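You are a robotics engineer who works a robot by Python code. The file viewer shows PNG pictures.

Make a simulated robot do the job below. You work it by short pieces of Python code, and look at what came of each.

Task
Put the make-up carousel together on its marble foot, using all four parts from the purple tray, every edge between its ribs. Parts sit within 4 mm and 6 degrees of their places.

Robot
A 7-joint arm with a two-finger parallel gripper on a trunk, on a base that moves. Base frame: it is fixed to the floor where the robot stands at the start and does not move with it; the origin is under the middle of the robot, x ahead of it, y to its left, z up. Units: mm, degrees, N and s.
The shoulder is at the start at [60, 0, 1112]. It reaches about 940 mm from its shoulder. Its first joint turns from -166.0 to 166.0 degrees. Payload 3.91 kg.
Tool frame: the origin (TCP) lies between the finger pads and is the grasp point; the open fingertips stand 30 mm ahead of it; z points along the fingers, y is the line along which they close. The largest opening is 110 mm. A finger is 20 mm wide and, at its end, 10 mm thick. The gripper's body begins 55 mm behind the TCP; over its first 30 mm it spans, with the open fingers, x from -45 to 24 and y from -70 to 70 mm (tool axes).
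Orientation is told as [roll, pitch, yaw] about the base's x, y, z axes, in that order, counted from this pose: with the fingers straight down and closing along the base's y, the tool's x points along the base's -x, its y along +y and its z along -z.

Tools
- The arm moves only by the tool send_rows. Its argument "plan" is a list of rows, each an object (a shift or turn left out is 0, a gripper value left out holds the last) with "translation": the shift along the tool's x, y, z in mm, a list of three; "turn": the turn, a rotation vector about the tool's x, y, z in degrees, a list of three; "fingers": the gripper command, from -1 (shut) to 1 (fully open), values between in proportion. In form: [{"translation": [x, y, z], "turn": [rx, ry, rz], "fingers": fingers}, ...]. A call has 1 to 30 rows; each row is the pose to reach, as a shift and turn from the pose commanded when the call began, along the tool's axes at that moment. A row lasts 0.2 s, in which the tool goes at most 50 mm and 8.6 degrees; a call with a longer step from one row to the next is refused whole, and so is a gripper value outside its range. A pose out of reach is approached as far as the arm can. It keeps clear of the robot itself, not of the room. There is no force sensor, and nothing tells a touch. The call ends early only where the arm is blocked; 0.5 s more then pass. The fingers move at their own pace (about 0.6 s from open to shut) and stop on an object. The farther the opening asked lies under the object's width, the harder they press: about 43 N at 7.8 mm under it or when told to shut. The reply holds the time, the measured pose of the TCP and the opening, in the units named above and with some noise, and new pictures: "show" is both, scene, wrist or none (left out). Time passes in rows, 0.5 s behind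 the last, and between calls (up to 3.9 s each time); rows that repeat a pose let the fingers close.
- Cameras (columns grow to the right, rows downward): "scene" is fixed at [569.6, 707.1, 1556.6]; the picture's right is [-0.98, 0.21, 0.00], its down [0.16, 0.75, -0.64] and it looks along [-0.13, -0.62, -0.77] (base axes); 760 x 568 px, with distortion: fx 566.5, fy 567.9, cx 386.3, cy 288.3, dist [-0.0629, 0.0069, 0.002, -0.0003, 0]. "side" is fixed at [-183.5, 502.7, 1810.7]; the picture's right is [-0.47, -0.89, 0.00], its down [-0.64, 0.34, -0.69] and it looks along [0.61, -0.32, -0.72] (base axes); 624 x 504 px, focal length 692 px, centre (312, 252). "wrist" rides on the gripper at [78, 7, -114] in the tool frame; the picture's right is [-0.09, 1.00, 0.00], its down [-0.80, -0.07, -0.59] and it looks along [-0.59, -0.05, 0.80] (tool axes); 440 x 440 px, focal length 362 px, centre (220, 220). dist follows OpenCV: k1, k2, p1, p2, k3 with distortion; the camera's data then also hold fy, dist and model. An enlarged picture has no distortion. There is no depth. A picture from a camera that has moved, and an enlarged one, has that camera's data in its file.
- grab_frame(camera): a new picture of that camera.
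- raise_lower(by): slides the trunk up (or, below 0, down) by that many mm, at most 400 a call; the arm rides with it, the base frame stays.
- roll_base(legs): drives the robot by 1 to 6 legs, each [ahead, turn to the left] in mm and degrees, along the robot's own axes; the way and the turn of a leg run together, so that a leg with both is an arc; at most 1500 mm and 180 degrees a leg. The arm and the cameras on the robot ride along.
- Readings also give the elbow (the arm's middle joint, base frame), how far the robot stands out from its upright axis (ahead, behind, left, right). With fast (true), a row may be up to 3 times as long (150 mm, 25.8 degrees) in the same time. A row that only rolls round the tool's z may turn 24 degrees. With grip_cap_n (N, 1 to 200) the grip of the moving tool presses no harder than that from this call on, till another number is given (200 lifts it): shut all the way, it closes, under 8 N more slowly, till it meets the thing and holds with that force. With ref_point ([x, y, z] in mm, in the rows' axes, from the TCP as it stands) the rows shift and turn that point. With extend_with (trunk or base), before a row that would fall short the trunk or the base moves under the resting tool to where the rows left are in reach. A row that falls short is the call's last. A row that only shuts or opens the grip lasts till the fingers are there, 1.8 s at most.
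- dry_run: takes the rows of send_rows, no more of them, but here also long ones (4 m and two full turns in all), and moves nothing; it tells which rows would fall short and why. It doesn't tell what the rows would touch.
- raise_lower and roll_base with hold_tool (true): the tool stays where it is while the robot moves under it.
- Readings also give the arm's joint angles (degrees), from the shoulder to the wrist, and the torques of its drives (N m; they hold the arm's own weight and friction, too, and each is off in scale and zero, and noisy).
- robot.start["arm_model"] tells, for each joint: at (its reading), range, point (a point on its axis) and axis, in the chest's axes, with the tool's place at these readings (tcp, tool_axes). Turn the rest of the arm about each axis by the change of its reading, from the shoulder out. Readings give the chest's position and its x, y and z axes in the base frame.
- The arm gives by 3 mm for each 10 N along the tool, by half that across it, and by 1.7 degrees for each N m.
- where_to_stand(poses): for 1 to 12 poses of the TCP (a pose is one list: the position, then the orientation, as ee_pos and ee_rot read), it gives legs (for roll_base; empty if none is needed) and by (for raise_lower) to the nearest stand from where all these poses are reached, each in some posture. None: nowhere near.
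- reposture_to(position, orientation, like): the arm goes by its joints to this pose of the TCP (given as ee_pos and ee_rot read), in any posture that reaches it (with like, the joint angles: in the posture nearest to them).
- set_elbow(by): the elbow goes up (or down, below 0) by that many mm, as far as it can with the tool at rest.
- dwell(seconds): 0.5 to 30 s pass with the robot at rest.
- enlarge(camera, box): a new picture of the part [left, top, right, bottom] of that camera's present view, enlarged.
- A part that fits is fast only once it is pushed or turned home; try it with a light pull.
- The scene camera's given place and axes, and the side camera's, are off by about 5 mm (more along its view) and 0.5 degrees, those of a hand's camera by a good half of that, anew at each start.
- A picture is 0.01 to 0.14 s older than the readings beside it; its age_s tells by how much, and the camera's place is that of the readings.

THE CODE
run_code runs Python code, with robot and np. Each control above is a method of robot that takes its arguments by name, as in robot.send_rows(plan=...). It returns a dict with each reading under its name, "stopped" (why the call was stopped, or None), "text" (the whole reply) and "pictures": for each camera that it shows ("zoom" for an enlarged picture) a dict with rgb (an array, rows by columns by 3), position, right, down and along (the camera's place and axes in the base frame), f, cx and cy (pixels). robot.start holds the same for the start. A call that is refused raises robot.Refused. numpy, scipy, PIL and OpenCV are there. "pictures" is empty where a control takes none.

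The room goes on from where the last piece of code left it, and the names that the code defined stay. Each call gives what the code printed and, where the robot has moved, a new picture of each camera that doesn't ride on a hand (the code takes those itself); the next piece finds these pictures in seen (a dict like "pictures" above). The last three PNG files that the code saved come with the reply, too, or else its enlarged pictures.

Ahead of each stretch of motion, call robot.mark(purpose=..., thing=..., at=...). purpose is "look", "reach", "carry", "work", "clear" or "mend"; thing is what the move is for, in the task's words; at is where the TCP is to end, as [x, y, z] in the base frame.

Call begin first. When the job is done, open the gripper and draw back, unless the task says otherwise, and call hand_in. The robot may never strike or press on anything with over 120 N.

Request:
begin()

```text
The code runs in /workdir/runs/start0.
time: 0.0
ee_pos: [446.4, -168.8, 1099.8]
ee_rot: [0.0, -0.1, 0.0]
grip_width: 109.9
joint angles: [17.7, 11.7, -6.7, 113.6, 1.7, 54.8, -25.2]
joint torques: [0.33, -11.81, -1.53, -6.69, -0.09, -0.17, 0.16]
elbow: [167.1, -39.7, 1475.3]
trunk travel left (down, up): [-557.0, 53.0]
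robot x, y, heading: [1.6, -1.0, 0.1]
stands out: [502.0, 250.0, 258.0, 258.0]
chest position: [-0.1, -0.2, 1112.3]
chest axes: [[1.0, 0.0, 0.0], [0.0, 1.0, 0.0], [0.0, 0.0, 1.0]]
at 0 s; pictures: scene, side
```

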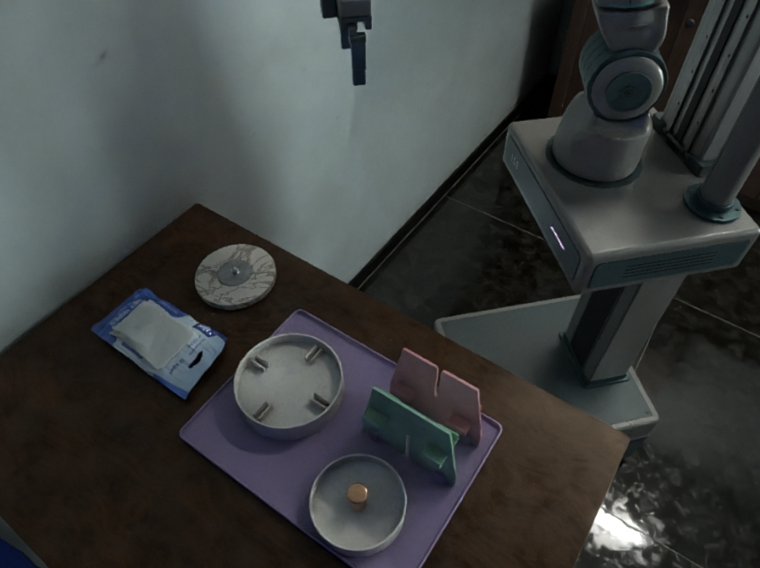

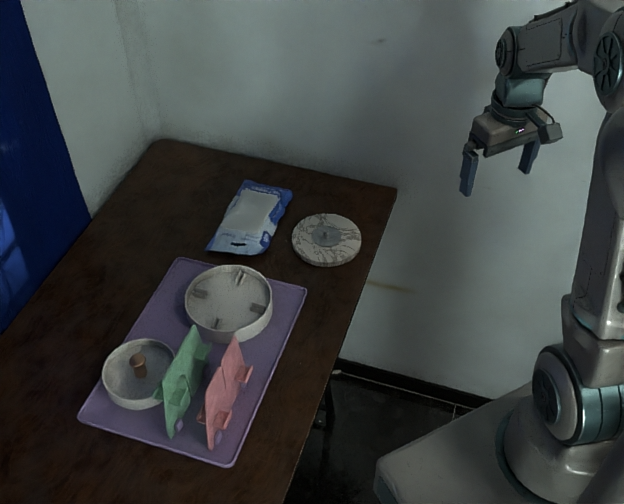

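```python
from PIL import Image
import json
print({k:v for k,v in robot.start.items() if k not in('pictures',)})
def sv(p,n):
    Image.fromarray(p['rgb']).save(n)
Z={}
def zoom(cam,box,n):
    r=robot.enlarge(camera=cam,box=box)
    p=r['pictures']['zoom']; Z[n]=p; sv(p,n+'.png'); print(n,p['rgb'].shape,{k:v for k,v in p.items() if k!='rgb'}); return p
zoom('scene',[180,225,300,325],'foot1')
zoom('scene',[220,315,360,455],'base1')
zoom('scene',[345,335,505,495],'div1')
```

```text
{'stopped': None, 'text': 'time: 0.0\nee_pos: [446.4, -168.8, 1099.8]\nee_rot: [0.0, -0.1, 0.0]\ngrip_width: 109.9\njoint angles: [17.7, 11.7, -6.7, 113.6, 1.7, 54.8, -25.2]\njoint torques: [0.33, -11.81, -1.53, -6.69, -0.09, -0.17, 0.16]\nelbow: [167.1, -39.7, 1475.3]\ntrunk travel left (down, up): [-557.0, 53.0]\nrobot x, y, heading: [1.6, -1.0, 0.1]\nstands out: [502.0, 250.0, 258.0, 258.0]\nchest position: [-0.1, -0.2, 1112.3]\nchest axes: [[1.0, 0.0, 0.0], [0.0, 1.0, 0.0], [0.0, 0.0, 1.0]]', 'time': 0.0, 'ee_pos': [446.4, -168.8, 1099.8], 'ee_rot': [0.0, -0.1, 0.0], 'grip_width': 109.9, 'joint angles': [17.7, 11.7, -6.7, 113.6, 1.7, 54.8, -25.2], 'joint torques': [0.33, -11.81, -1.53, -6.69, -0.09, -0.17, 0.16], 'elbow': [167.1, -39.7, 1475.3], 'trunk travel left (down, up)': [-557.0, 53.0], 'robot x, y, heading': [1.6, -1.0, 0.1], 'stands out': [502.0, 250.0, 258.0, 258.0], 'chest position': [-0.1, -0.2, 1112.3], 'chest axes': [[1.0, 0.0, 0.0], [0.0, 1.0, 0.0], [0.0, 0.0, 1.0]], 'arm_model': {'at': [17.73, 11.67, -6.7, 113.63, 1.65, 54.78, -25.24], 'range': [[-164.0, 164.0], [-84.0, 118.0], [-147.0, 147.0], [2.0, 147.0], [-164.0, 164.0], [-115.0, 115.0], [-172.0, 172.0]], 'point': [[60.0, 0.0, -159.9], [60.0, 0.0, 0.1], [81.9, -7.1, 111.7], [166.9, -38.8, 364.6], [269.8, -86.2, 330.9],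 [445.7, -169.1, 193.7], [445.7, -169.1, 123.7]], 'axis': [[0.0, 0.0, -1.0], [0.3045, 0.9525, 0.0], [0.1927, -0.0616, 0.9793], [0.4113, 0.9112, -0.0236], [0.739, -0.3485, -0.5766], [0.4265, 0.9045, 0.0], [0.0, 0.0, -1.0]], 'slides': [False, False, False, False, False, False, False], 'tcp': [445.7, -169.1, -11.3], 'tool_axes': [[-1.0, 0.0, 0.0], [0.0, 1.0, 0.0], [0.0, 0.0, -1.0]]}}
foot1 (568, 760, 3) {'position': array([ 569.6,  707.1, 1556.6]), 'right': array([-0.9785,  0.206 ,  0.    ]), 'down': array([ 0.1589,  0.7545, -0.6368]), 'along': array([-0.1312, -0.6231, -0.7711]), 'f': 3197.0, 'cx': 1211.2, 'cy': 360.7, 'age_s': 0.06}
base1 (568, 760, 3) {'position': array([ 569.6,  707.1, 1556.6]), 'right': array([-0.9785,  0.206 ,  0.    ]), 'down': array([ 0.1589,  0.7545, -0.6368]), 'along': array([-0.1312, -0.6231, -0.7711]), 'f': 2283.6, 'cx': 771.2, 'cy': -107.6, 'age_s': 0.06}
div1 (568, 760, 3) {'position': array([ 569.6,  707.1, 1556.6]), 'right': array([-0.9785,  0.206 ,  0.    ]), 'down': array([ 0.1589,  0.7545, -0.6368]), 'along': array([-0.1312, -0.6231, -0.7711]), 'f': 1995.0, 'cx': 241.9, 'cy': -164.3, 'age_s': 0.06}
at 0 s; pictures: foot1.png, base1.png, div1.png
```

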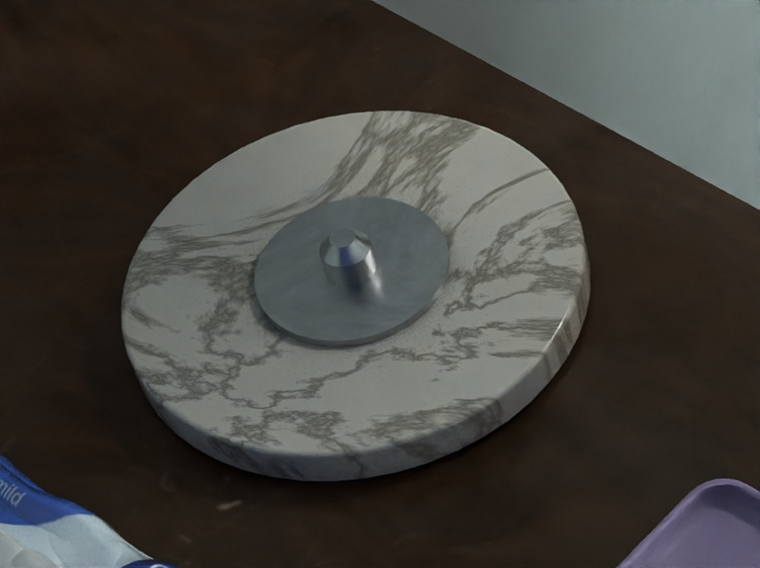

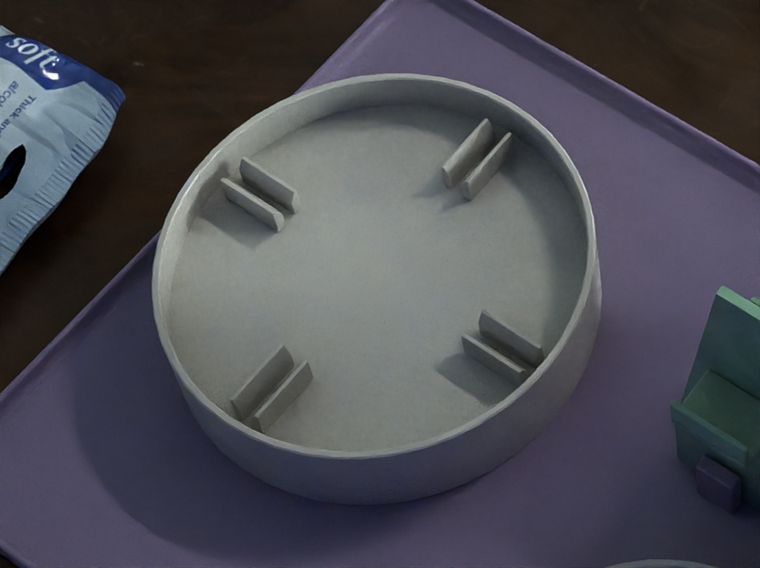

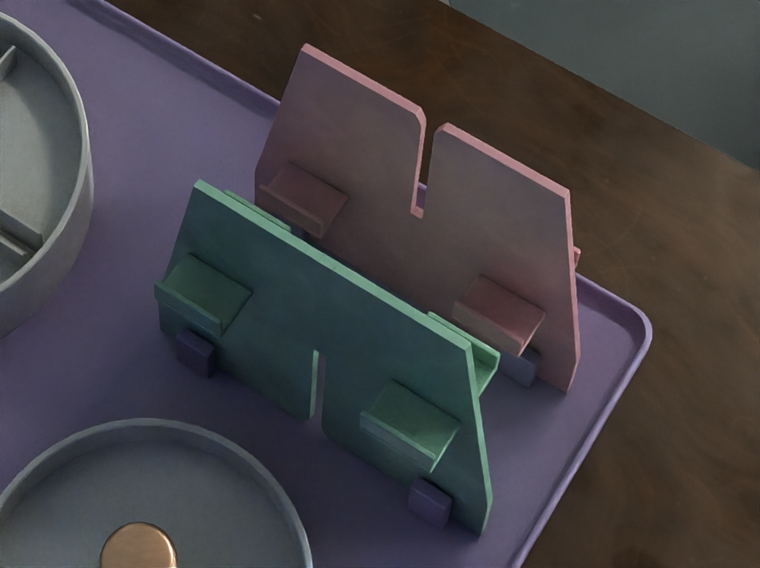

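```python
zoom('scene',[295,440,425,568],'top1')
zoom('side',[150,310,270,460],'div2')
zoom('side',[170,250,290,355],'base2')
```

```text
top1 (568, 760, 3) {'position': array([ 569.6,  707.1, 1556.6]), 'right': array([-0.9785,  0.206 ,  0.    ]), 'down': array([ 0.1589,  0.7545, -0.6368]), 'along': array([-0.1312, -0.6231, -0.7711]), 'f': 2456.8, 'cx': 495.7, 'cy': -658.5, 'age_s': 0.06}
div2 (504, 624, 3) {'position': array([-183.5,  502.7, 1810.7]), 'right': array([-0.4652, -0.8852,  0.    ]), 'down': array([-0.6388,  0.3357, -0.6923]), 'along': array([ 0.6128, -0.3221, -0.7216]), 'f': 2326.3, 'cx': 654.7, 'cy': -194.9, 'age_s': 0.077}
base2 (504, 624, 3) {'position': array([-183.5,  502.7, 1810.7]), 'right': array([-0.4652, -0.8852,  0.    ]), 'down': array([-0.6388,  0.3357, -0.6923]), 'along': array([ 0.6128, -0.3221, -0.7216]), 'f': 3323.3, 'cx': 705.6, 'cy': 9.6, 'age_s': 0.077}
at 0 s; pictures: top1.png, div2.png, base2.png
```

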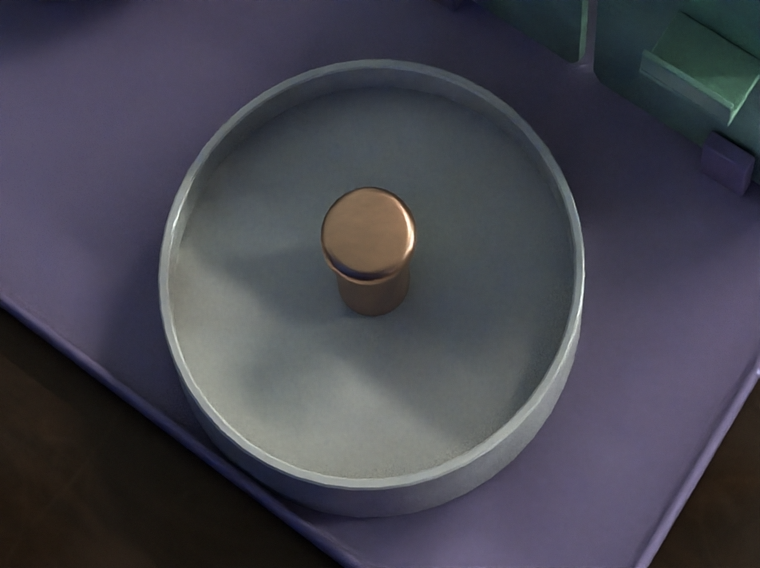

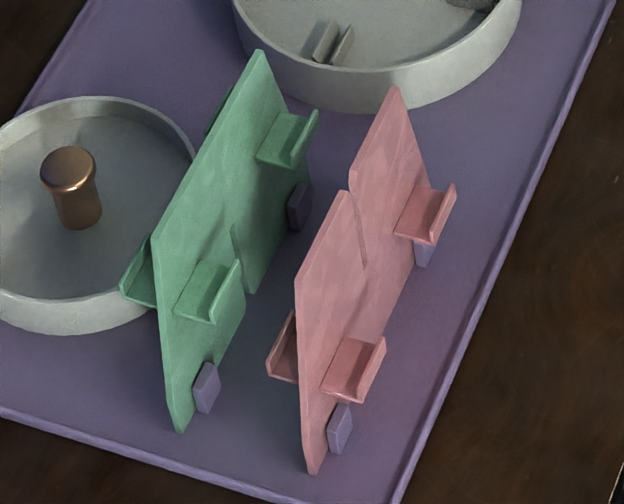

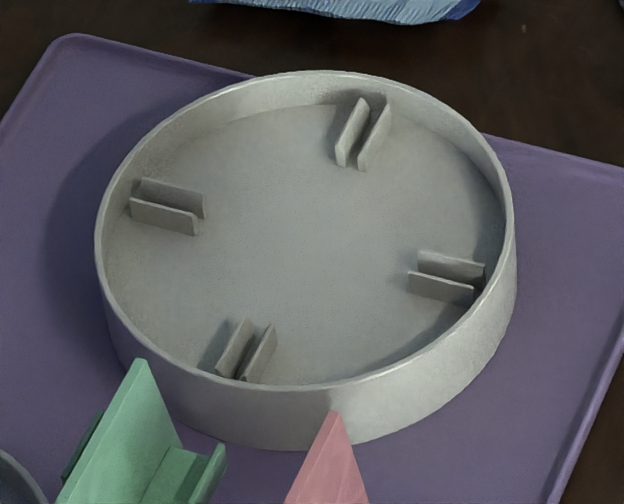

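```python
zoom('side',[280,200,375,280],'foot2')
zoom('side',[90,325,195,420],'top2')
r=robot.grab_frame(camera='wrist'); p=r['pictures']['wrist']; Z['w0']=p; sv(p,'w0.png'); print({k:v for k,v in p.items() if k!='rgb'})
print({k:{a:b for a,b in v.items() if a!='rgb'} for k,v in robot.start['pictures'].items()})
```

```text
foot2 (504, 624, 3) {'position': array([-183.5,  502.7, 1810.7]), 'right': array([-0.4652, -0.8852,  0.    ]), 'down': array([-0.6388,  0.3357, -0.6923]), 'along': array([ 0.6128, -0.3221, -0.7216]), 'f': 4361.9, 'cx': 214.4, 'cy': 327.6, 'age_s': 0.077}
top2 (504, 624, 3) {'position': array([-183.5,  502.7, 1810.7]), 'right': array([-0.4652, -0.8852,  0.    ]), 'down': array([-0.6388,  0.3357, -0.6923]), 'along': array([ 0.6128, -0.3221, -0.7216]), 'f': 3673.2, 'cx': 1211.2, 'cy': -387.3, 'age_s': 0.077}
{'position': array([ 367.1, -163.2, 1214.1]), 'right': array([8.810e-02, 9.961e-01, 9.000e-04]), 'down': array([ 0.8006, -0.0713,  0.5949]), 'along': array([ 0.5927, -0.0517, -0.8038]), 'f': 362.4, 'cx': 220.0, 'cy': 220.0, 'age_s': 0.035}
{'scene': {'position': array([ 569.6,  707.1, 1556.6]), 'right': array([-0.9785,  0.206 ,  0.    ]), 'down': array([ 0.1589,  0.7545, -0.6368]), 'along': array([-0.1312, -0.6231, -0.7711]), 'f': 566.5, 'cx': 386.3, 'cy': 288.3, 'fy': 567.9, 'dist': array([-0.0629,  0.0069,  0.002 , -0.0003,  0.    ]), 'model': 'radial', 'age_s': 0.06}, 'wrist': {'position': array([ 367.1, -163.2, 1214.1]), 'right': array([8.810e-02, 9.961e-01, 9.000e-04]), 'down': array([ 0.8006, -0.0713,  0.5949]), 'along': array([ 0.5927, -0.0517, -0.8038]), 'f': 362.4, 'cx': 220.0, 'cy': 220.0, 'age_s': 0.035}, 'side': {'position': array([-183.5,  502.7, 1810.7]), 'right': array([-0.4652, -0.8852,  0.    ]), 'down': array([-0.6388,  0.3357, -0.6923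]), 'along': array([ 0.6128, -0.3221, -0.7216]), 'f': 692.4, 'cx': 312.0, 'cy': 252.0, 'age_s': 0.077}}
at 0 s; pictures: foot2.png, top2.png, w0.png
```

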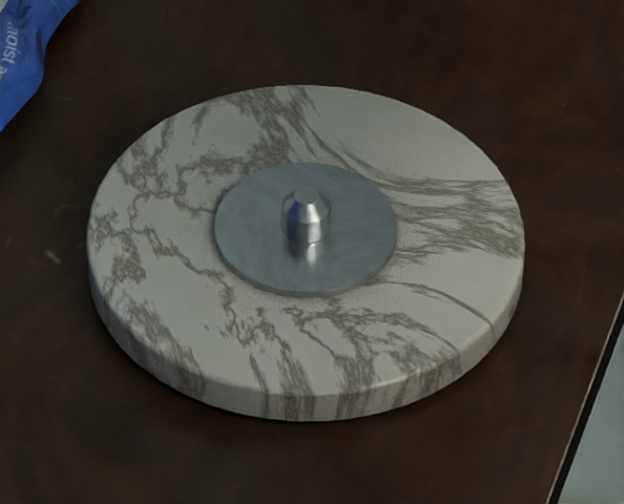

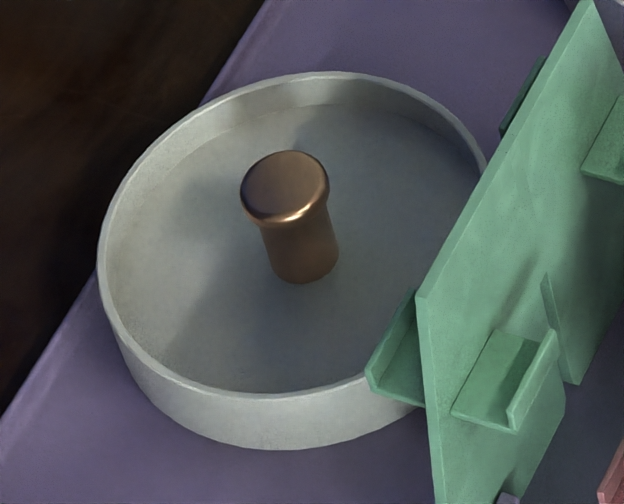

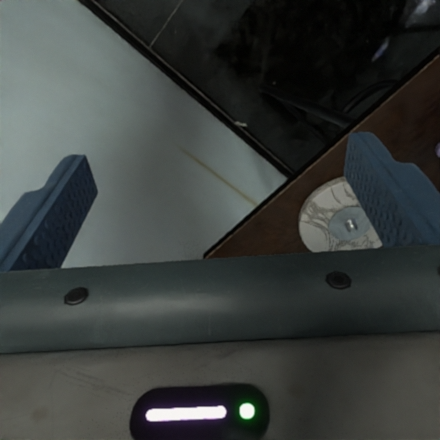

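```python
import cv2
from scipy.optimize import least_squares
from scipy.spatial.transform import Rotation as Rot
np.set_printoptions(precision=2,suppress=True,linewidth=150)
def ray(p,uv):
    d=np.array(p['right'])*(uv[0]-p['cx'])/p['f']+np.array(p['down'])*(uv[1]-p['cy'])/p['f']+np.array(p['along'])
    return np.array(p['position'],float),d/np.linalg.norm(d)
def tri(*obs):
    A=np.zeros((3,3));b=np.zeros(3);L=[]
    for n,uv in obs:
        o,d=ray(Z[n],uv);M=np.eye(3)-np.outer(d,d);A+=M;b+=M@o;L.append((o,M))
    X=np.linalg.solve(A,b)
    return X,[round(float(np.linalg.norm(M@(X-o))),1) for o,M in L]
def onz(n,uv,z):
    o,d=ray(Z[n],uv);return o+d*(z-o[2])/d[2]
def proj(p,X):
    X=np.atleast_2d(X)-p['position'];z=X@p['along']
    return np.stack([p['cx']+p['f']*(X@p['right'])/z,p['cy']+p['f']*(X@p['down'])/z],-1)
for nm,o in dict(pin=[('foot1',(342,237)),('foot2',(305,195))],knob=[('top1',(368,229)),('top2',(284,184))],
 pinkA=[('div1',(306,46)),('div2',(395,88))],pinkB=[('div1',(568,192)),('div2',(298,277))],
 greenA=[('div1',(199,183)),('div2',(259,51))],greenB=[('div1',(468,345)),('div2',(153,238))],
 pinkBbot=[('div1',(568,391)),('div2',(313,474))],greenBbot=[('div1',(481,533)),('div2',(179,432))],
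 pinkslot=[('div1',(418,212)),('div2',(365,267))],
 ).items(): print(nm,*tri(*o))
```

```text
pin [696.95   6.94 819.39] [0.5, 0.5]
knob [553.35 448.79 841.82] [0.4, 0.4]
pinkA [460.13 303.03 926.73] [0.5, 0.5]
pinkB [383.36 382.87 928.34] [1.3, 1.3]
greenA [510.85 351.87 926.35] [0.6, 0.6]
greenB [433.82 431.83 926.77] [0.6, 0.6]
pinkBbot [369.38 397.6  786.29] [1.3, 1.3]
greenBbot [420.34 446.59 786.32] [1.1, 1.1]
pinkslot [421.87 341.61 853.89] [0.7, 0.7]
at 0 s; pictures: none, as the robot has not moved
```

```python
def circ(c,r,n=180):
    t=np.linspace(0,2*np.pi,n,endpoint=False);return np.stack([c[0]+r*np.cos(t),c[1]+r*np.sin(t),np.full(n,c[2])],-1)
def fitcirc(obs,x0):
    def res(x):
        o=[]
        for n,pts in obs:
            for uv in pts:
                P=onz(n,uv,x[2]);o.append(np.hypot(P[0]-x[0],P[1]-x[1])-x[3])
        return o
    s=least_squares(res,x0);return s.x,np.array(s.fun)
def overlay(n,curves,out,scale=1.5,pts=()):
    im=cv2.resize(Z[n]['rgb'],None,fx=scale,fy=scale,interpolation=cv2.INTER_CUBIC).copy()
    for C in curves:
        uv=(proj(Z[n],C)+0.5)*scale-0.5
        for q in uv: cv2.circle(im,(int(round(q[0]*16)),int(round(q[1]*16))),12,(255,40,40),-1,cv2.LINE_AA,4)
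    Image.fromarray(im).save(out)
print('base rim outer',*fitcirc([('base1',[(153,270),(380,73),(596,240),(360,458),(200,163),(540,124),(195,398),(545,367)]),('base2',[(95,250),(330,70),(513,222),(290,391),(150,135),(470,127),(150,351),(460,325)])],[600,200,820,85]))
print('top rim outer',*fitcirc([('top1',[(160,275),(372,59),(585,270),(365,489),(222,125),(525,122),(222,430),(520,422)]),('top2',[(98,262),(335,71),(270,399),(160,132),(440,106),(150,367)])],[550,450,820,70]))
print('foot top',*fitcirc([('foot1',[(122,310),(390,110),(584,245),(200,166),(520,148)]),('foot2',[(88,232),(300,85),(524,240),(150,128),(460,131)])],[700,0,800,70]))
print('disc',*fitcirc([('foot1',[(255,278),(362,197),(449,255),(340,342)]),('foot2',[(215,226),(305,162),(397,228),(305,292)])],[700,0,800,30]))
```

```text
base rim outer [623.28 254.35 825.6   80.59] [-0.29  0.08  0.8   0.65 -0.33 -0.06  0.65 -0.17 -0.58  1.11  0.42 -0.37 -0.89 -0.51  0.11 -0.61]
top rim outer [553.37 449.92 817.74  63.05] [-0.35 -0.3   0.64  0.67 -0.1  -0.39  0.08  0.48 -1.37  0.32 -0.09  0.49  0.28 -0.36]
foot top [697.53   6.02 801.26  71.39] [-1.14 -0.81  1.07  1.23 -1.13 -0.24  0.01  0.16  0.47  0.37]
disc [697.15   6.55 804.65  29.97] [-0.71 -0.63  0.54  0.97 -0.71  0.98  0.25 -0.69]
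at 0 s; pictures: none, as the robot has not moved
```

```python
zoom('scene',[295,0,421,94],'g1')
zoom('side',[445,105,569,205],'g2')
zoom('wrist',[0,100,220,320],'g3')
def Rtool(rot):
    return Rot.from_euler('xyz',rot,degrees=True).as_matrix()@np.diag([-1,1,-1.])
R0=Rtool(robot.start['ee_rot']);P0=np.array(robot.start['ee_pos'])
for s in(1,-1):
  for x in(10,-10):
    for y in (55,65):
        X=P0+R0@np.array([x,s*y,30]);print(x,s*y,proj(Z['g1'],X),proj(Z['g2'],X),proj(Z['g3'],X))
```

```text
g1 (568, 760, 3) {'position': array([ 569.6,  707.1, 1556.6]), 'right': array([-0.98,  0.21,  0.  ]), 'down': array([ 0.16,  0.75, -0.64]), 'along': array([-0.13, -0.62, -0.77]), 'f': 3280.9, 'cx': 546.9, 'cy': 1701.6, 'age_s': 0.06}
g2 (504, 624, 3) {'position': array([-183.5,  502.7, 1810.7]), 'right': array([-0.47, -0.89,  0.  ]), 'down': array([-0.64,  0.34, -0.69]), 'along': array([ 0.61, -0.32, -0.72]), 'f': 3484.2, 'cx': -669.3, 'cy': 740.1, 'age_s': 0.077}
g3 (440, 440, 3) {'position': array([ 367.1, -163.2, 1214.1]), 'right': array([0.09, 1.  , 0.  ]), 'down': array([ 0.8 , -0.07,  0.59]), 'along': array([ 0.59, -0.05, -0.8 ]), 'f': 724.8, 'cx': 440.0, 'cy': 240.0, 'age_s': 0.035}
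10 55 [[406.06 502.51]] [[136.15 458.24]] [[698.81  81.24]]
10 65 [[412.61 521.75]] [[110.7  467.96]] [[746.55  77.35]]
-10 55 [[334.44 510.47]] [[ 98.59 421.68]] [[688.09 162.37]]
-10 65 [[340.51 529.82]] [[ 73.31 431.18]] [[732.39 159.01]]
10 -55 [[339.57 307.1 ]] [[406.68 354.92]] [[194.01 122.35]]
10 -65 [[333.99 290.69]] [[430.45 345.84]] [[149.89 125.94]]
-10 -55 [[272.83 313.96]] [[367.42 320.56]] [[218.34 197.97]]
-10 -65 [[267.65 297.47]] [[391.05 311.67]] [[177.17 201.09]]
at 0 s; pictures: g1.png, g2.png, g3.png
```

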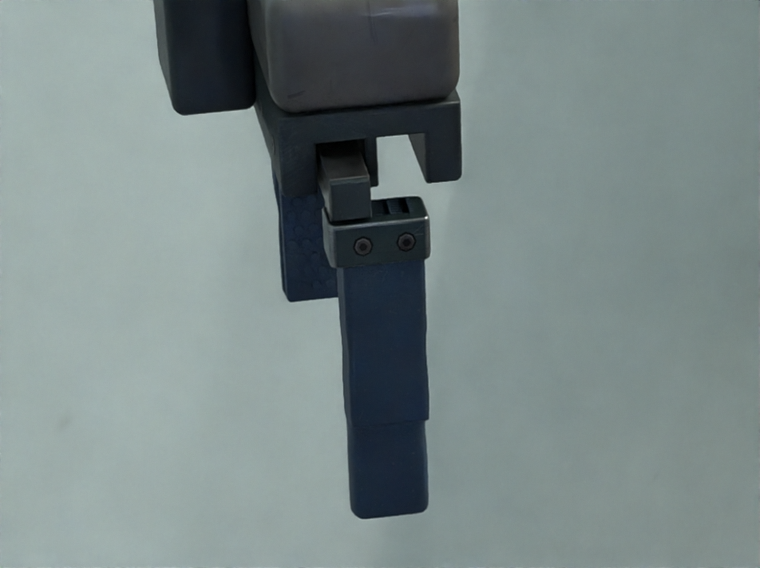

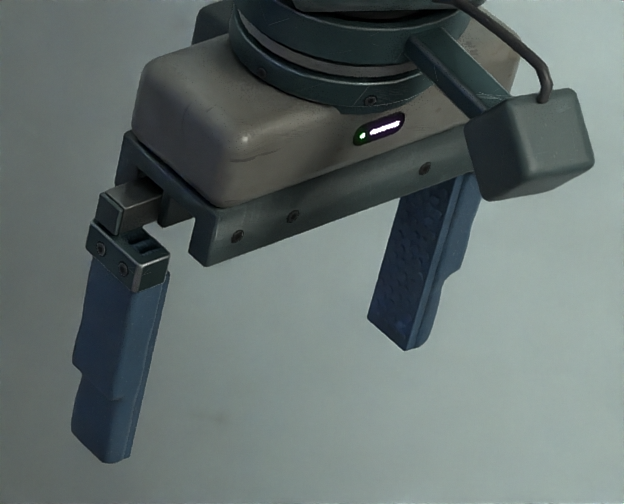

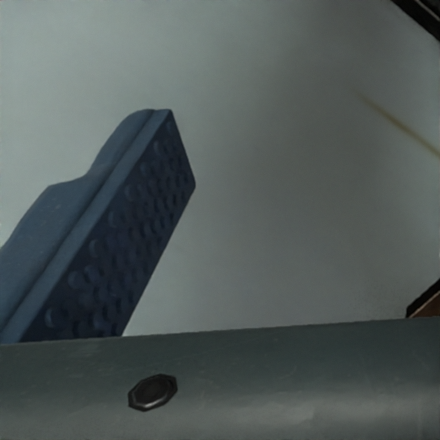

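```python
zoom('wrist',[290,120,400,230],'g4')
zoom('wrist',[295,172,385,262],'w0foot')
zoom('wrist',[30,135,120,225],'g5')
```

```text
g4 (440, 440, 3) {'position': array([ 367.1, -163.2, 1214.1]), 'right': array([0.09, 1.  , 0.  ]), 'down': array([ 0.8 , -0.07,  0.59]), 'along': array([ 0.59, -0.05, -0.8 ]), 'f': 1449.5, 'cx': -280.0, 'cy': 400.0, 'age_s': 0.035}
w0foot (440, 440, 3) {'position': array([ 367.1, -163.2, 1214.1]), 'right': array([0.09, 1.  , 0.  ]), 'down': array([ 0.8 , -0.07,  0.59]), 'along': array([ 0.59, -0.05, -0.8 ]), 'f': 1771.6, 'cx': -366.7, 'cy': 234.7, 'age_s': 0.035}
g5 (440, 440, 3) {'position': array([ 367.1, -163.2, 1214.1]), 'right': array([0.09, 1.  , 0.  ]), 'down': array([ 0.8 , -0.07,  0.59]), 'along': array([ 0.59, -0.05, -0.8 ]), 'f': 1771.6, 'cx': 928.9, 'cy': 415.6, 'age_s': 0.035}
at 0 s; pictures: g4.png, w0foot.png, g5.png
```

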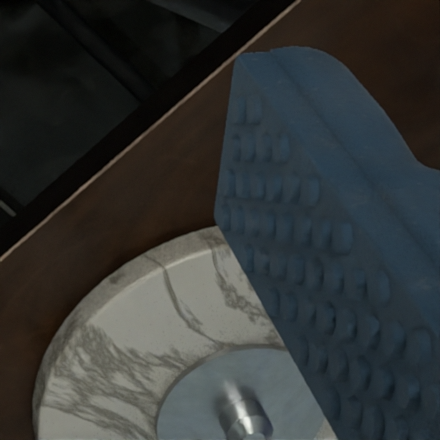

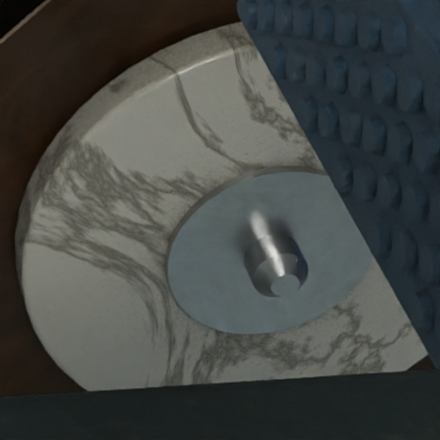

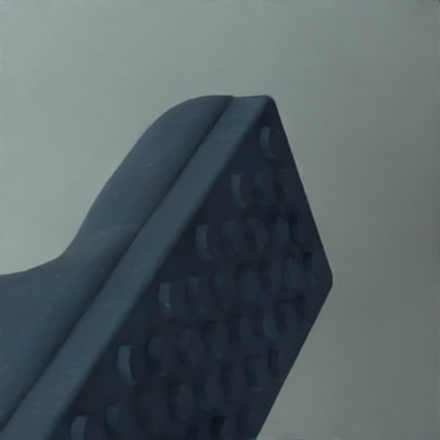

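```python
zoom('scene',[226,328,352,442],'base3')
zoom('side',[178,260,280,346],'base4')
def enh(n,box,s,out,gamma=0.7):
    a=Z[n]['rgb'][box[1]:box[3],box[0]:box[2]]
    a=cv2.resize(a,None,fx=s,fy=s,interpolation=cv2.INTER_CUBIC)
    a=(255*(a/255.)**gamma).astype(np.uint8).copy()
    for x in range((box[0]//20+1)*20,box[2],20):
        X=int((x-box[0]+.5)*s);cv2.line(a,(X,0),(X,8),(255,255,0),1);cv2.putText(a,str(x),(X-12,20),0,0.35,(255,255,0),1)
    for y in range((box[1]//20+1)*20,box[3],20):
        Y=int((y-box[1]+.5)*s);cv2.line(a,(0,Y),(8,Y),(255,255,0),1);cv2.putText(a,str(y),(10,Y+4),0,0.35,(255,255,0),1)
    Image.fromarray(a).save(out)
```

```text
base3 (568, 760, 3) {'position': array([ 569.6,  707.1, 1556.6]), 'right': array([-0.98,  0.21,  0.  ]), 'down': array([ 0.16,  0.75, -0.64]), 'along': array([-0.13, -0.62, -0.77]), 'f': 2803.4, 'cx': 864.7, 'cy': -196.1, 'age_s': 0.06}
base4 (504, 624, 3) {'position': array([-183.5,  502.7, 1810.7]), 'right': array([-0.47, -0.89,  0.  ]), 'down': array([-0.64,  0.34, -0.69]), 'along': array([ 0.61, -0.32, -0.72]), 'f': 4057.6, 'cx': 798.4, 'cy': -46.9, 'age_s': 0.077}
at 0 s; pictures: base3.png, base4.png
```

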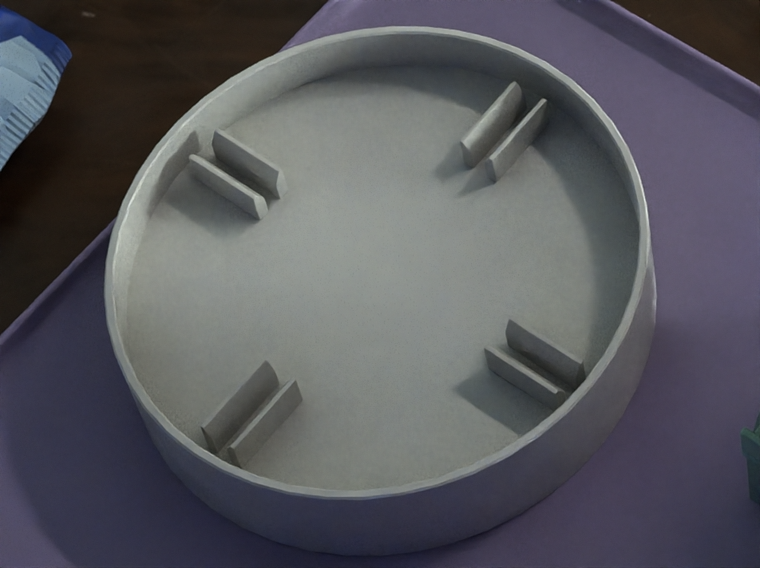

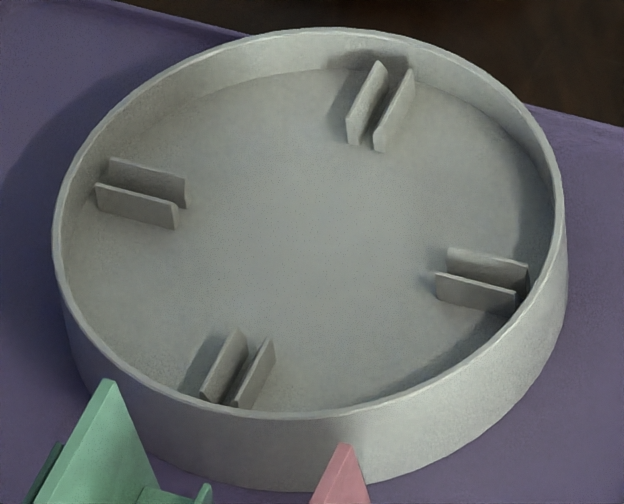

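```python
def camof(n):
    p=Z[n]
    if abs(p['position'][2]-1556.6)<.2 and abs(p['position'][0]-569.6)<.2: return 0
    if abs(p['position'][2]-1810.7)<.2: return 1
    return 2
CAL=np.zeros((3,6))
def cc(n,cal=None):
    cal=CAL if cal is None else cal
    p=Z[n];c=cal[camof(n)]
    R=np.stack([p['right'],p['down'],p['along']],1)
    u,_,vt=np.linalg.svd(R);R=u@vt
    R2=R@Rot.from_rotvec(np.radians(c[3:])).as_matrix()
    return dict(position=np.array(p['position'])+R@c[:3],right=R2[:,0],down=R2[:,1],along=R2[:,2],f=p['f'],cx=p['cx'],cy=p['cy'])
def pj(n,X,cal=None): return proj(cc(n,cal),X)
def onz(n,uv,z,cal=None):
    o,d=ray(cc(n,cal),uv);return o+d*(z-o[2])/d[2]
def tri(*obs,cal=None):
    A=np.zeros((3,3));b=np.zeros(3);L=[]
    for n,uv in obs:
        o,d=ray(cc(n,cal),uv);M=np.eye(3)-np.outer(d,d);A+=M;b+=M@o;L.append((o,M))
    X=np.linalg.solve(A,b)
    return X,[round(float(np.linalg.norm(M@(X-o))),1) for o,M in L]
def perp(n,uv,X,cal):
    c=cc(n,cal);d=(np.array(X)-c['position'])@c['along']
    return (proj(c,X)[0]-np.array(uv))*d/c['f']
rib={'a1o':((216,129),(411,68)),'a2o':((190,154),(378,61)),'a2i':((262,196),(347,116)),'a1i':((280,171),(374,133)),
'b1o':((516,81),(528,264)),'b1i':((461,142),(449,248)),'b2o':((545,98),(515,291)),'b2i':((488,159),(436,273)),
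'c1i':((509,320),(270,337)),'c1o':((583,362),(234,402)),'c2i':((486,347),(237,328)),'c2o':((560,392),(201,392)),
'd1i':((267,361),(185,178)),'d1o':((202,428),(109,157)),'d2i':((295,379),(174,203)),'d2o':((229,447),(96,183))}
for k,(a,b) in rib.items():
    X,e=tri(('base3',a),('base4',b));d=X[:2]-[623.3,254.3];print(k,X,e,round(np.hypot(*d),1),round(np.degrees(np.arctan2(d[1],d[0])),1))
print('floor at rib', tri(('base3',(470,167)),('base4',(447,273))), tri(('base3',(494,183)),('base4',(437,298))), tri(('base3',(302,401)),('base4',(175,228))))
print(tri(('foot1',(342,237)),('foot2',(305,195)),('w0foot',(285,286))))
```

```text
a1o [668.78 198.98 821.64] [0.7, 0.7] 71.6 -50.6
a2o [677.   206.99 821.66] [0.3, 0.3] 71.6 -41.4
a2i [656.52 227.24 824.16] [1.3, 1.3] 42.8 -39.2
a1i [649.9  219.73 821.22] [0.8, 0.8] 43.6 -52.4
b1o [575.37 200.34 821.71] [0.7, 0.7] 72.2 -131.6
b1i [594.79 218.64 819.79] [0.2, 0.2] 45.7 -128.6
b2o [567.32 208.6  821.79] [0.8, 0.8] 72.3 -140.8
b2i [587.37 226.49 819.79] [0.3, 0.3] 45.4 -142.3
c1i [588.28 282.72 819.06] [0.6, 0.6] 45.1 140.9
c1o [568.71 302.36 821.01] [0.3, 0.3] 72.7 138.6
c2i [596.01 290.51 819.52] [0.6, 0.6] 45.3 127.0
c2o [576.76 310.17 820.94] [0.7, 0.7] 72.7 129.8
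d1i [659.28 282.51 821.09] [0.8, 0.8] 45.7 38.1
d1o [678.98 300.7  821.36] [0.5, 0.5] 72.5 39.8
d2i [651.88 289.41 820.1 ] [0.9, 0.9] 45.3 50.8
d2o [671.83 307.9  820.13] [0.3, 0.3] 72.3 47.8
floor at rib (array([593.67, 220.84, 809.16]), [0.7, 0.7]) (array([587.05, 227.35, 807.69]), [0.6, 0.6]) (array([651.72, 290.5 , 808.5 ]), [0.9, 0.9])
(array([700.84,   0.01, 810.95]), [2.7, 4.3, 2.7])
at 0 s; pictures: none, as the robot has not moved
```

```python
# generic bundle adjustment: KN = observations of known tool points, FR = free points
KN=[]  # (name, uv, P, R, toolpoint, sigma_mm, padflag)
FR={}
def addk(n,uv,P,R,tp,s=0.4): KN.append((n,uv,np.array(P,float),R,np.array(tp,float),s))
addk('g5',(272,95),P0,R0,(10,-55,30));addk('g5',(334,283),P0,R0,(-10,-55,30))
addk('g4',(236,54),P0,R0,(10,55,30));addk('g4',(214,221),P0,R0,(-10,55,30))
addk('g2',(405,351),P0,R0,(10,-55,30),.7);addk('g2',(367,318),P0,R0,(-10,-55,30),.7);addk('g2',(130,459),P0,R0,(10,55,30),.9)
addk('g1',(288,302),P0,R0,(-10,-55,30),.7);addk('g1',(428,512),P0,R0,(10,65,30),1);addk('g1',(353,520),P0,R0,(-10,65,30),1)
FR['pin']=[('foot1',(342,237)),('foot2',(305,195)),('w0foot',(285,286))]
FR['knob']=[('top1',(368,229)),('top2',(284,184))]
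FR['pinkA']=[('div1',(306,46)),('div2',(395,88))];FR['pinkB']=[('div1',(568,192)),('div2',(298,277))]
FR['greenA']=[('div1',(199,183)),('div2',(259,51))];FR['greenB']=[('div1',(468,345)),('div2',(153,238))]
for k,(a,b) in rib.items():
    if k not in('a2i',): FR[k]=[('base3',a),('base4',b)]
LEVEL=[('pinkA','pinkB'),('greenA','greenB'),('pinkA','greenB')]
def BA():
    keys=list(FR);X0=np.array([tri(*FR[k])[0] for k in keys])
    def res(x):
        cal=x[:18].reshape(3,6);X=dict(zip(keys,x[18:].reshape(-1,3)));o=[]
        o+=list((cal[:2]/[3,3,5,.35,.35,.35]).ravel())+list(cal[2]/[2,2,3,.25,.25,.25])
        for n,uv,P,R,tp,s in KN: o+=list(perp(n,uv,P+R@tp,cal)/s)
        for k in keys:
            for n,uv in FR[k]: o+=list(perp(n,uv,X[k],cal)/0.5)
        for a,b in LEVEL: o.append((X[a][2]-X[b][2])/0.5)
        return np.array(o)
    s=least_squares(res,np.r_[CAL.ravel(),X0.ravel()],loss='soft_l1')
    C=np.linalg.inv(s.jac.T@s.jac);sd=np.sqrt(np.diag(C))
    return s.x[:18].reshape(3,6),dict(zip(keys,s.x[18:].reshape(-1,3))),dict(zip(keys,sd[18:].reshape(-1,3))),s.fun
CAL,XP,SD,fun=BA();print(CAL);print(fun[:44])
for k in list(XP)[:8]:print(k,XP[k],SD[k])
```

```text
[[-0.59 -0.39  3.56 -0.12 -0.23 -0.03]
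 [-0.28  0.59  1.66 -0.02  0.07 -0.03]
 [ 0.79  1.59  6.54 -0.11  0.61 -0.06]]
[-0.2  -0.13  0.71 -0.33 -0.67 -0.08 -0.09  0.2   0.33 -0.05  0.21 -0.09  0.4   0.79  2.18 -0.42  2.45 -0.25 -0.09 -0.61  0.53  1.04 -0.05 -0.52
 -0.48  0.4  -0.31  0.64 -0.93 -0.02  1.27 -1.22 -0.13  0.25  0.03 -0.26  0.73 -0.22 -0.25  0.07  0.36  0.11  0.22  0.01]
pin [702.17   1.89 811.65] [1.51 1.61 1.98]
knob [556.21 446.66 836.18] [1.87 2.45 2.93]
pinkA [462.81 300.55 921.82] [1.42 1.96 2.  ]
pinkB [385.72 380.28 922.07] [1.76 2.16 2.07]
greenA [513.5 349.6 921.6] [1.55 2.08 2.07]
greenB [436.18 429.65 921.74] [1.7  2.28 2.05]
a1o [673.   195.56 814.92] [1.68 1.91 2.4 ]
a2o [681.25 203.62 814.95] [1.72 1.93 2.45]
at 0 s; pictures: none, as the robot has not moved
```

```python
zoom('scene',[0,0,760,568],'S0');zoom('side',[0,0,624,504],'D0')
```

```text
S0 (568, 760, 3) {'position': array([ 569.6,  707.1, 1556.6]), 'right': array([-0.98,  0.21,  0.  ]), 'down': array([ 0.16,  0.75, -0.64]), 'along': array([-0.13, -0.62, -0.77]), 'f': 539.8, 'cx': 386.3, 'cy': 290.2, 'age_s': 0.06}
D0 (504, 624, 3) {'position': array([-183.5,  502.7, 1810.7]), 'right': array([-0.47, -0.89,  0.  ]), 'down': array([-0.64,  0.34, -0.69]), 'along': array([ 0.61, -0.32, -0.72]), 'f': 692.4, 'cx': 312.0, 'cy': 252.0, 'age_s': 0.077}
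at 0 s; pictures: S0.png, D0.png
```

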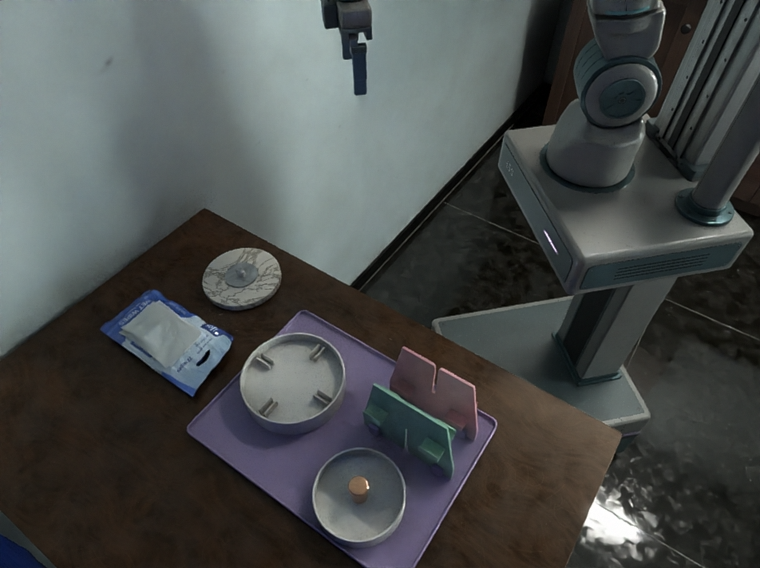

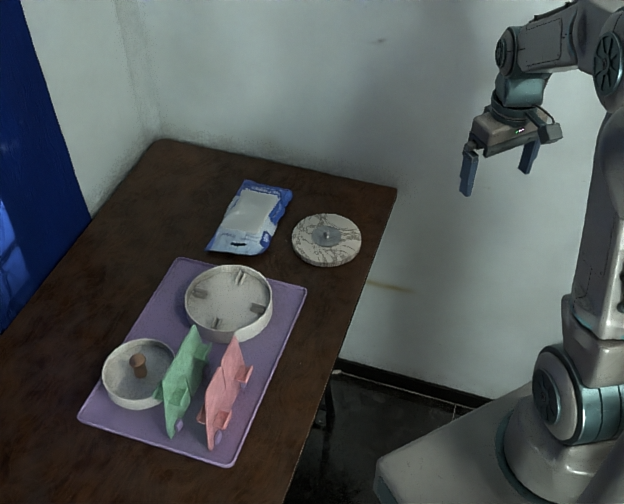

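```python
print('corner',tri(('S0',(205,208)),('D0',(397,188))))
zt=776
print(onz('D0',(160,139),zt),onz('S0',(0,357),zt))
print('floor line',onz('S0',(365,288),0),onz('S0',(510,125),0),onz('D0',(340,370),0),onz('D0',(470,407),0))
print('mark',tri(('S0',(108,62)),('D0',(380,41))))
from scipy.ndimage import map_coordinates,gaussian_filter
def gray(n):
    return gaussian_filter(Z[n]['rgb'].astype(float),(1,1,0))
def edges(n,C,w=5,cal=None,closed=True,thr=2.0):
    # strongest colour edge along the normal of the projected curve
    G=gray(n);uv=pj(n,C,cal);t=np.gradient(uv,axis=0);t/=np.linalg.norm(t,axis=1)[:,None];nn=np.stack([t[:,1],-t[:,0]],1)
    s=np.arange(-w,w+.01,.25);out=[]
    for i in range(len(uv)):
        q=uv[i]+s[:,None]*nn[i]
        if q.min()<2 or q[:,0].max()>G.shape[1]-3 or q[:,1].max()>G.shape[0]-3: continue
        v=np.stack([map_coordinates(G[...,k],[q[:,1],q[:,0]],order=1) for k in range(3)],1)
        g=np.linalg.norm(np.gradient(v,.25,axis=0),axis=1);g=gaussian_filter(g,2);j=g.argmax()
        if 1<j<len(s)-2 and g[j]>thr: out.append(q[j])
    return np.array(out)
def fitcirc(obs,x0,fix={}):
    def res(x):
        x=x.copy()
        for k,v in fix.items():x[k]=v
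        o=[]
        for n,pts in obs:
            c=cc(n);pts=np.array(pts,float)
            d=np.outer((pts[:,0]-c['cx'])/c['f'],c['right'])+np.outer((pts[:,1]-c['cy'])/c['f'],c['down'])+c['along']
            P=c['position']+d*((x[2]-c['position'][2])/d[:,2])[:,None]
            o+=list(np.hypot(P[:,0]-x[0],P[:,1]-x[1])-x[3])
        return o
    s=least_squares(res,x0,loss='soft_l1',f_scale=.3);x=s.x.copy()
    for k,v in fix.items():x[k]=v
    return x,np.array(s.fun)
bo=[('base3',[(106,270),(400,27),(651,240),(340,499)]),('base1',[(153,270),(380,73),(596,240),(360,458),(200,163),(540,124),(195,398),(545,367)]),('base2',[(95,250),(330,70),(513,222),(290,391),(150,135),(470,127),(150,351),(460,325)]),('base4',[(52,235),(330,27),(565,215),(300,419)])]
xb,f=fitcirc(bo,[626,251,820,80]);print(xb,f)
for it in range(2):
    ob=[(n,edges(n,circ(xb[:3],xb[3]),3)) for n in('base3','base4')]
    xb,f=fitcirc(ob,xb);print(xb,f.std(),len(f))
print(np.mean([XP[k] for k in XP if k in rib and k[2]=='o'],0))
overlay=lambda n,curves,out,scale=1.5:_ov(n,curves,out,scale)
def _ov(n,curves,out,scale):
    im=cv2.resize(Z[n]['rgb'],None,fx=scale,fy=scale,interpolation=cv2.INTER_CUBIC).copy()
    for C in curves:
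        for q in (pj(n,C)+0.5)*scale-0.5:
            if abs(q).max()<5000: cv2.circle(im,(int(round(q[0]*16)),int(round(q[1]*16))),12,(255,40,40),-1,cv2.LINE_AA,4)
    Image.fromarray(im).save(out)
cv_=[circ(xb[:3],xb[3]),circ([xb[0],xb[1],xb[2]-17],xb[3]-2.5,90),circ([xb[0],xb[1],xb[2]-40],xb[3],90)]
overlay('base3',cv_,'o1.png');overlay('base4',cv_,'o2.png')
```

```text
corner (array([ 773.55, -217.88,  783.28]), [1.2, 1.2])
[1205.51  191.29  776.  ] [1113.63   86.46  776.  ]
floor line [ 390.18 -574.78    0.  ] [ -504.24 -1463.71     0.  ] [ 860.58 -147.54    0.  ] [ 565.89 -426.28    0.  ]
mark (array([ 832.31, -180.54, 1128.67]), [0.7, 0.7])
[627.07 251.17 819.01  81.12] [-0.17 -0.45  0.78  0.1  -0.04  0.37  0.37 -0.06  0.17 -0.21  0.37 -0.83 -0.32  0.4  -0.13 -0.07 -1.13 -1.26  0.59 -0.82 -0.08  0.25  0.47  0.11]
[627.01 251.3  819.43  81.17] 0.24072887426970538 330
[626.99 251.39 819.63  81.1 ] 0.2835061955532575 353
[626.92 251.4  814.76]
at 0 s; pictures: o1.png, o2.png
```

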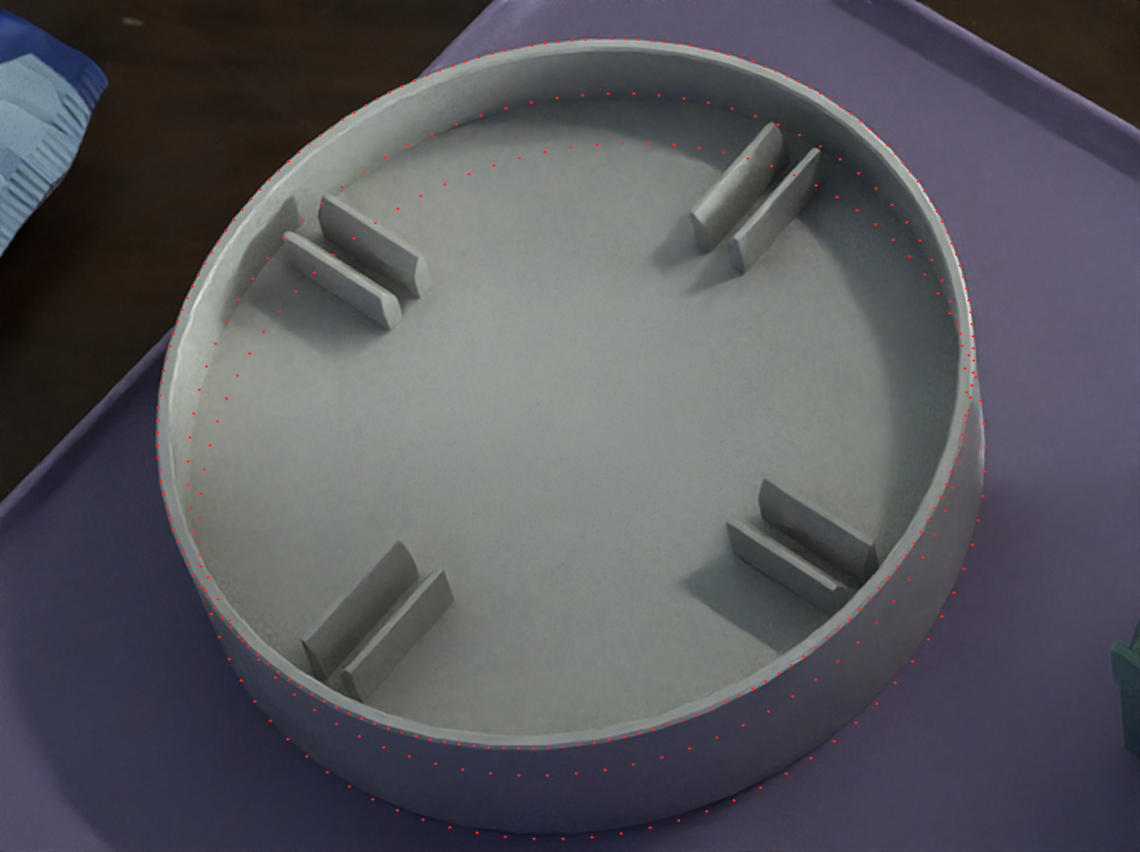

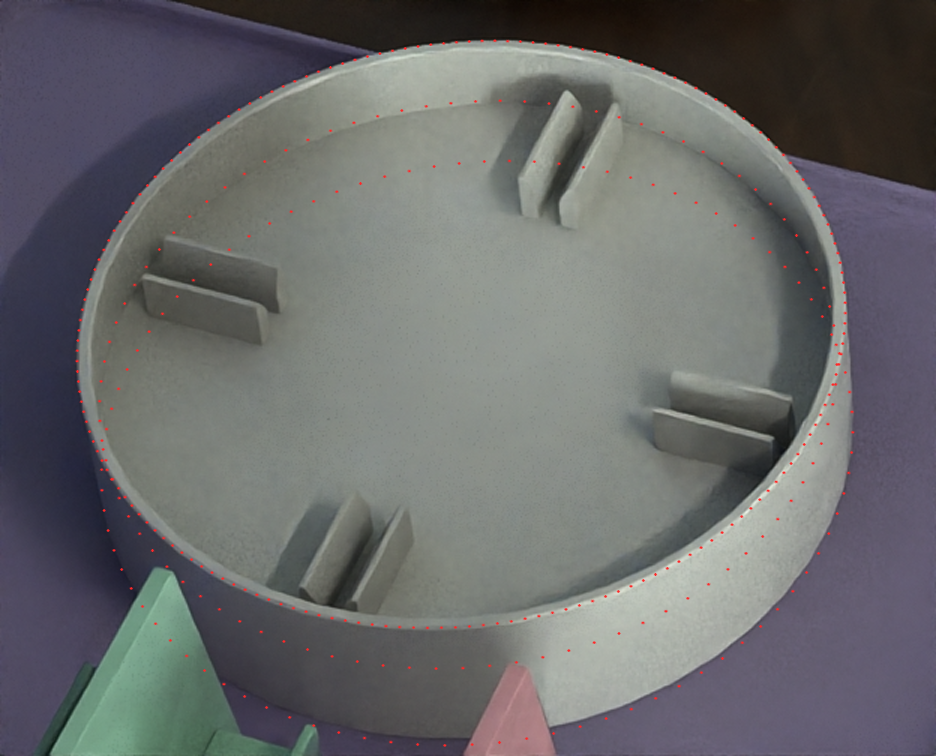

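```python
from scipy.spatial.transform import Slerp
CMD=dict(P=P0.copy(),R=Rtool([0,0,0]),g=110.)
LAST=dict(robot.start)
def gcmd(w): return float(np.clip(w/55-1,-1,1))
def mkpath(wps,v=42,vend=6,vstart=10,acc=12,blend=60,w=7.5):
    # wps: list of (P,R,width); rounded corners, eased speed; returns poses per row
    Ps=[CMD['P']]+[np.array(a[0],float) for a in wps];Rs=[CMD['R']]+[a[1] for a in wps];Gs=[CMD['g']]+[a[2] for a in wps]
    n=len(Ps);L=[max(np.linalg.norm(Ps[i+1]-Ps[i]),1e-6) for i in range(n-1)]
    sl=Slerp(np.arange(n),Rot.from_matrix(np.array(Rs)))
    lin=lambda u:np.array([np.interp(u,np.arange(n),[p[k] for p in Ps]) for k in range(3)])
    U=np.linspace(0,n-1,400*(n-1)+1);Q=np.array([lin(u) for u in U])
    bl=blend if np.ndim(blend) else [blend]*(n-2)
    for i in range(1,n-1):
        a=min(bl[i-1]/L[i-1],.5);b=min(bl[i-1]/L[i],.5)
        m=(U>i-a)&(U<i+b);t=np.where(U[m]<i,(U[m]-(i-a))/a*.5,.5+(U[m]-i)/b*.5)[:,None]
        Q[m]=(1-t)**2*lin(i-a)+2*t*(1-t)*Ps[i]+t*t*lin(i+b)
    RR=sl(U);dr=np.degrees((RR[:-1].inv()*RR[1:]).magnitude())
    ds=np.maximum(np.linalg.norm(np.diff(Q,axis=0),axis=1),dr*v/w);S=np.r_[0,np.cumsum(ds+1e-9)]
    sp=np.minimum(v,np.minimum(np.sqrt(vstart**2+2*acc*S),np.sqrt(vend**2+2*acc*.6*(S[-1]-S))))
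    T=np.r_[0,np.cumsum(np.diff(S)/(.5*(sp[1:]+sp[:-1])))];N=max(1,int(np.ceil(T[-1])))
    out=[]
    for t in np.linspace(0,T[-1],N+1)[1:]:
        u=min(np.interp(t,T,U),n-1);out.append((np.array([np.interp(u,U,Q[:,k]) for k in range(3)]),sl(u).as_matrix(),float(np.interp(u,np.arange(n),Gs))))
    return out
def torows(poses):
    return [dict(translation=[round(float(a),2) for a in CMD['R'].T@(P-CMD['P'])],turn=[round(float(a),3) for a in Rot.from_matrix(CMD['R'].T@R).as_rotvec(degrees=True)],fingers=round(gcmd(g),4)) for P,R,g in poses]
def send(poses,**k):
    global LAST
    assert len(poses)<=30,len(poses)
    r=robot.send_rows(plan=torows(poses),**k);LAST=r
    CMD.update(P=poses[-1][0].copy(),R=poses[-1][1].copy(),g=poses[-1][2])
    print(len(poses),'rows; stopped',r['stopped'],'t',r['time'],'pos',r['ee_pos'],'rot',r['ee_rot'],'grip',r['grip_width'],'err',np.array(r['ee_pos'])-CMD['P']);print(' q',r['joint angles'],'tq',r['joint torques'],'elbow',r['elbow'],'chest',r['chest position'])
    if r['stopped']: print(r['text'])
    return r
def dry(poses):
    r=robot.dry_run(plan=torows(poses));print(r['text'])
def Ry(yaw): return Rtool([0,0,yaw])
POSE={}
def zoom(cam,box,n):
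    r=robot.enlarge(camera=cam,box=[int(round(b)) for b in box]);p=r['pictures']['zoom'];Z[n]=p;sv(p,n+'.png')
    POSE[n]=(np.array(r.get('ee_pos',LAST['ee_pos'])),Rtool(r.get('ee_rot',LAST['ee_rot'])),r.get('grip_width',LAST['grip_width']));return p
def grab(cam,n):
    r=robot.grab_frame(camera=cam);p=r['pictures'][cam];Z[n]=p;sv(p,n+'.png')
    POSE[n]=(np.array(r.get('ee_pos',LAST['ee_pos'])),Rtool(r.get('ee_rot',LAST['ee_rot'])),r.get('grip_width',LAST['grip_width']));return r
Z['Sraw']=robot.start['pictures']['scene'];Z['Draw']=robot.start['pictures']['side']
def zat(cam,X,half,n,wn=None):
    # enlarge round a 3D point; half = half width in mm
    ref={'scene':'Sraw','side':'Draw'}.get(cam,wn);c=cc(ref);X=np.array(X,float)
    uv=proj(c,X)[0];d=(X-c['position'])@c['along']
    if cam=='scene':
        q=(uv-[c['cx'],c['cy']])/c['f'];r2=q@q;uv=q*(1-.0629*r2+.0069*r2*r2)*c['f']+[c['cx'],c['cy']]
    H,W=Z[ref]['rgb'].shape[:2];h=half*c['f']/d;hv=h*H/W
    u=np.clip(uv[0],h,W-h);v=np.clip(uv[1],hv,H-hv)
    return zoom(cam,[u-h,v-hv,u+h,v+hv],n)
hov=np.array([627,171.8,882.])
ps=mkpath([(hov+[-6,-11,60],Ry(0),36),(hov,Ry(0),34)],blend=55)
dry(ps)
robot.mark(purpose='reach',thing='base dish of the carousel',at=[627,171.8,835.5])
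r=send(ps)
grab('wrist','w1')
zat('scene',[627,200,850],115,'s1');zat('side',[627,200,850],115,'d1')
```

```text
every row is in reach
15 rows; stopped None t 4.0 pos [626.2, 170.9, 881.5] rot [0.0, 0.1, -0.2] grip 33.8 err [-0.8 -0.9 -0.5]
 q [-16.5, 52.1, 0.4, 84.3, -0.4, 43.7, 17.3] tq [0.05, -22.33, -1.29, -5.5, -0.1, -0.12, 0.18] elbow [372.4, 91.7, 1315.5] chest [-0.1, 0.0, 1112.3]
at 4 s; pictures: scene, side, w1.png, s1.png, d1.png
```

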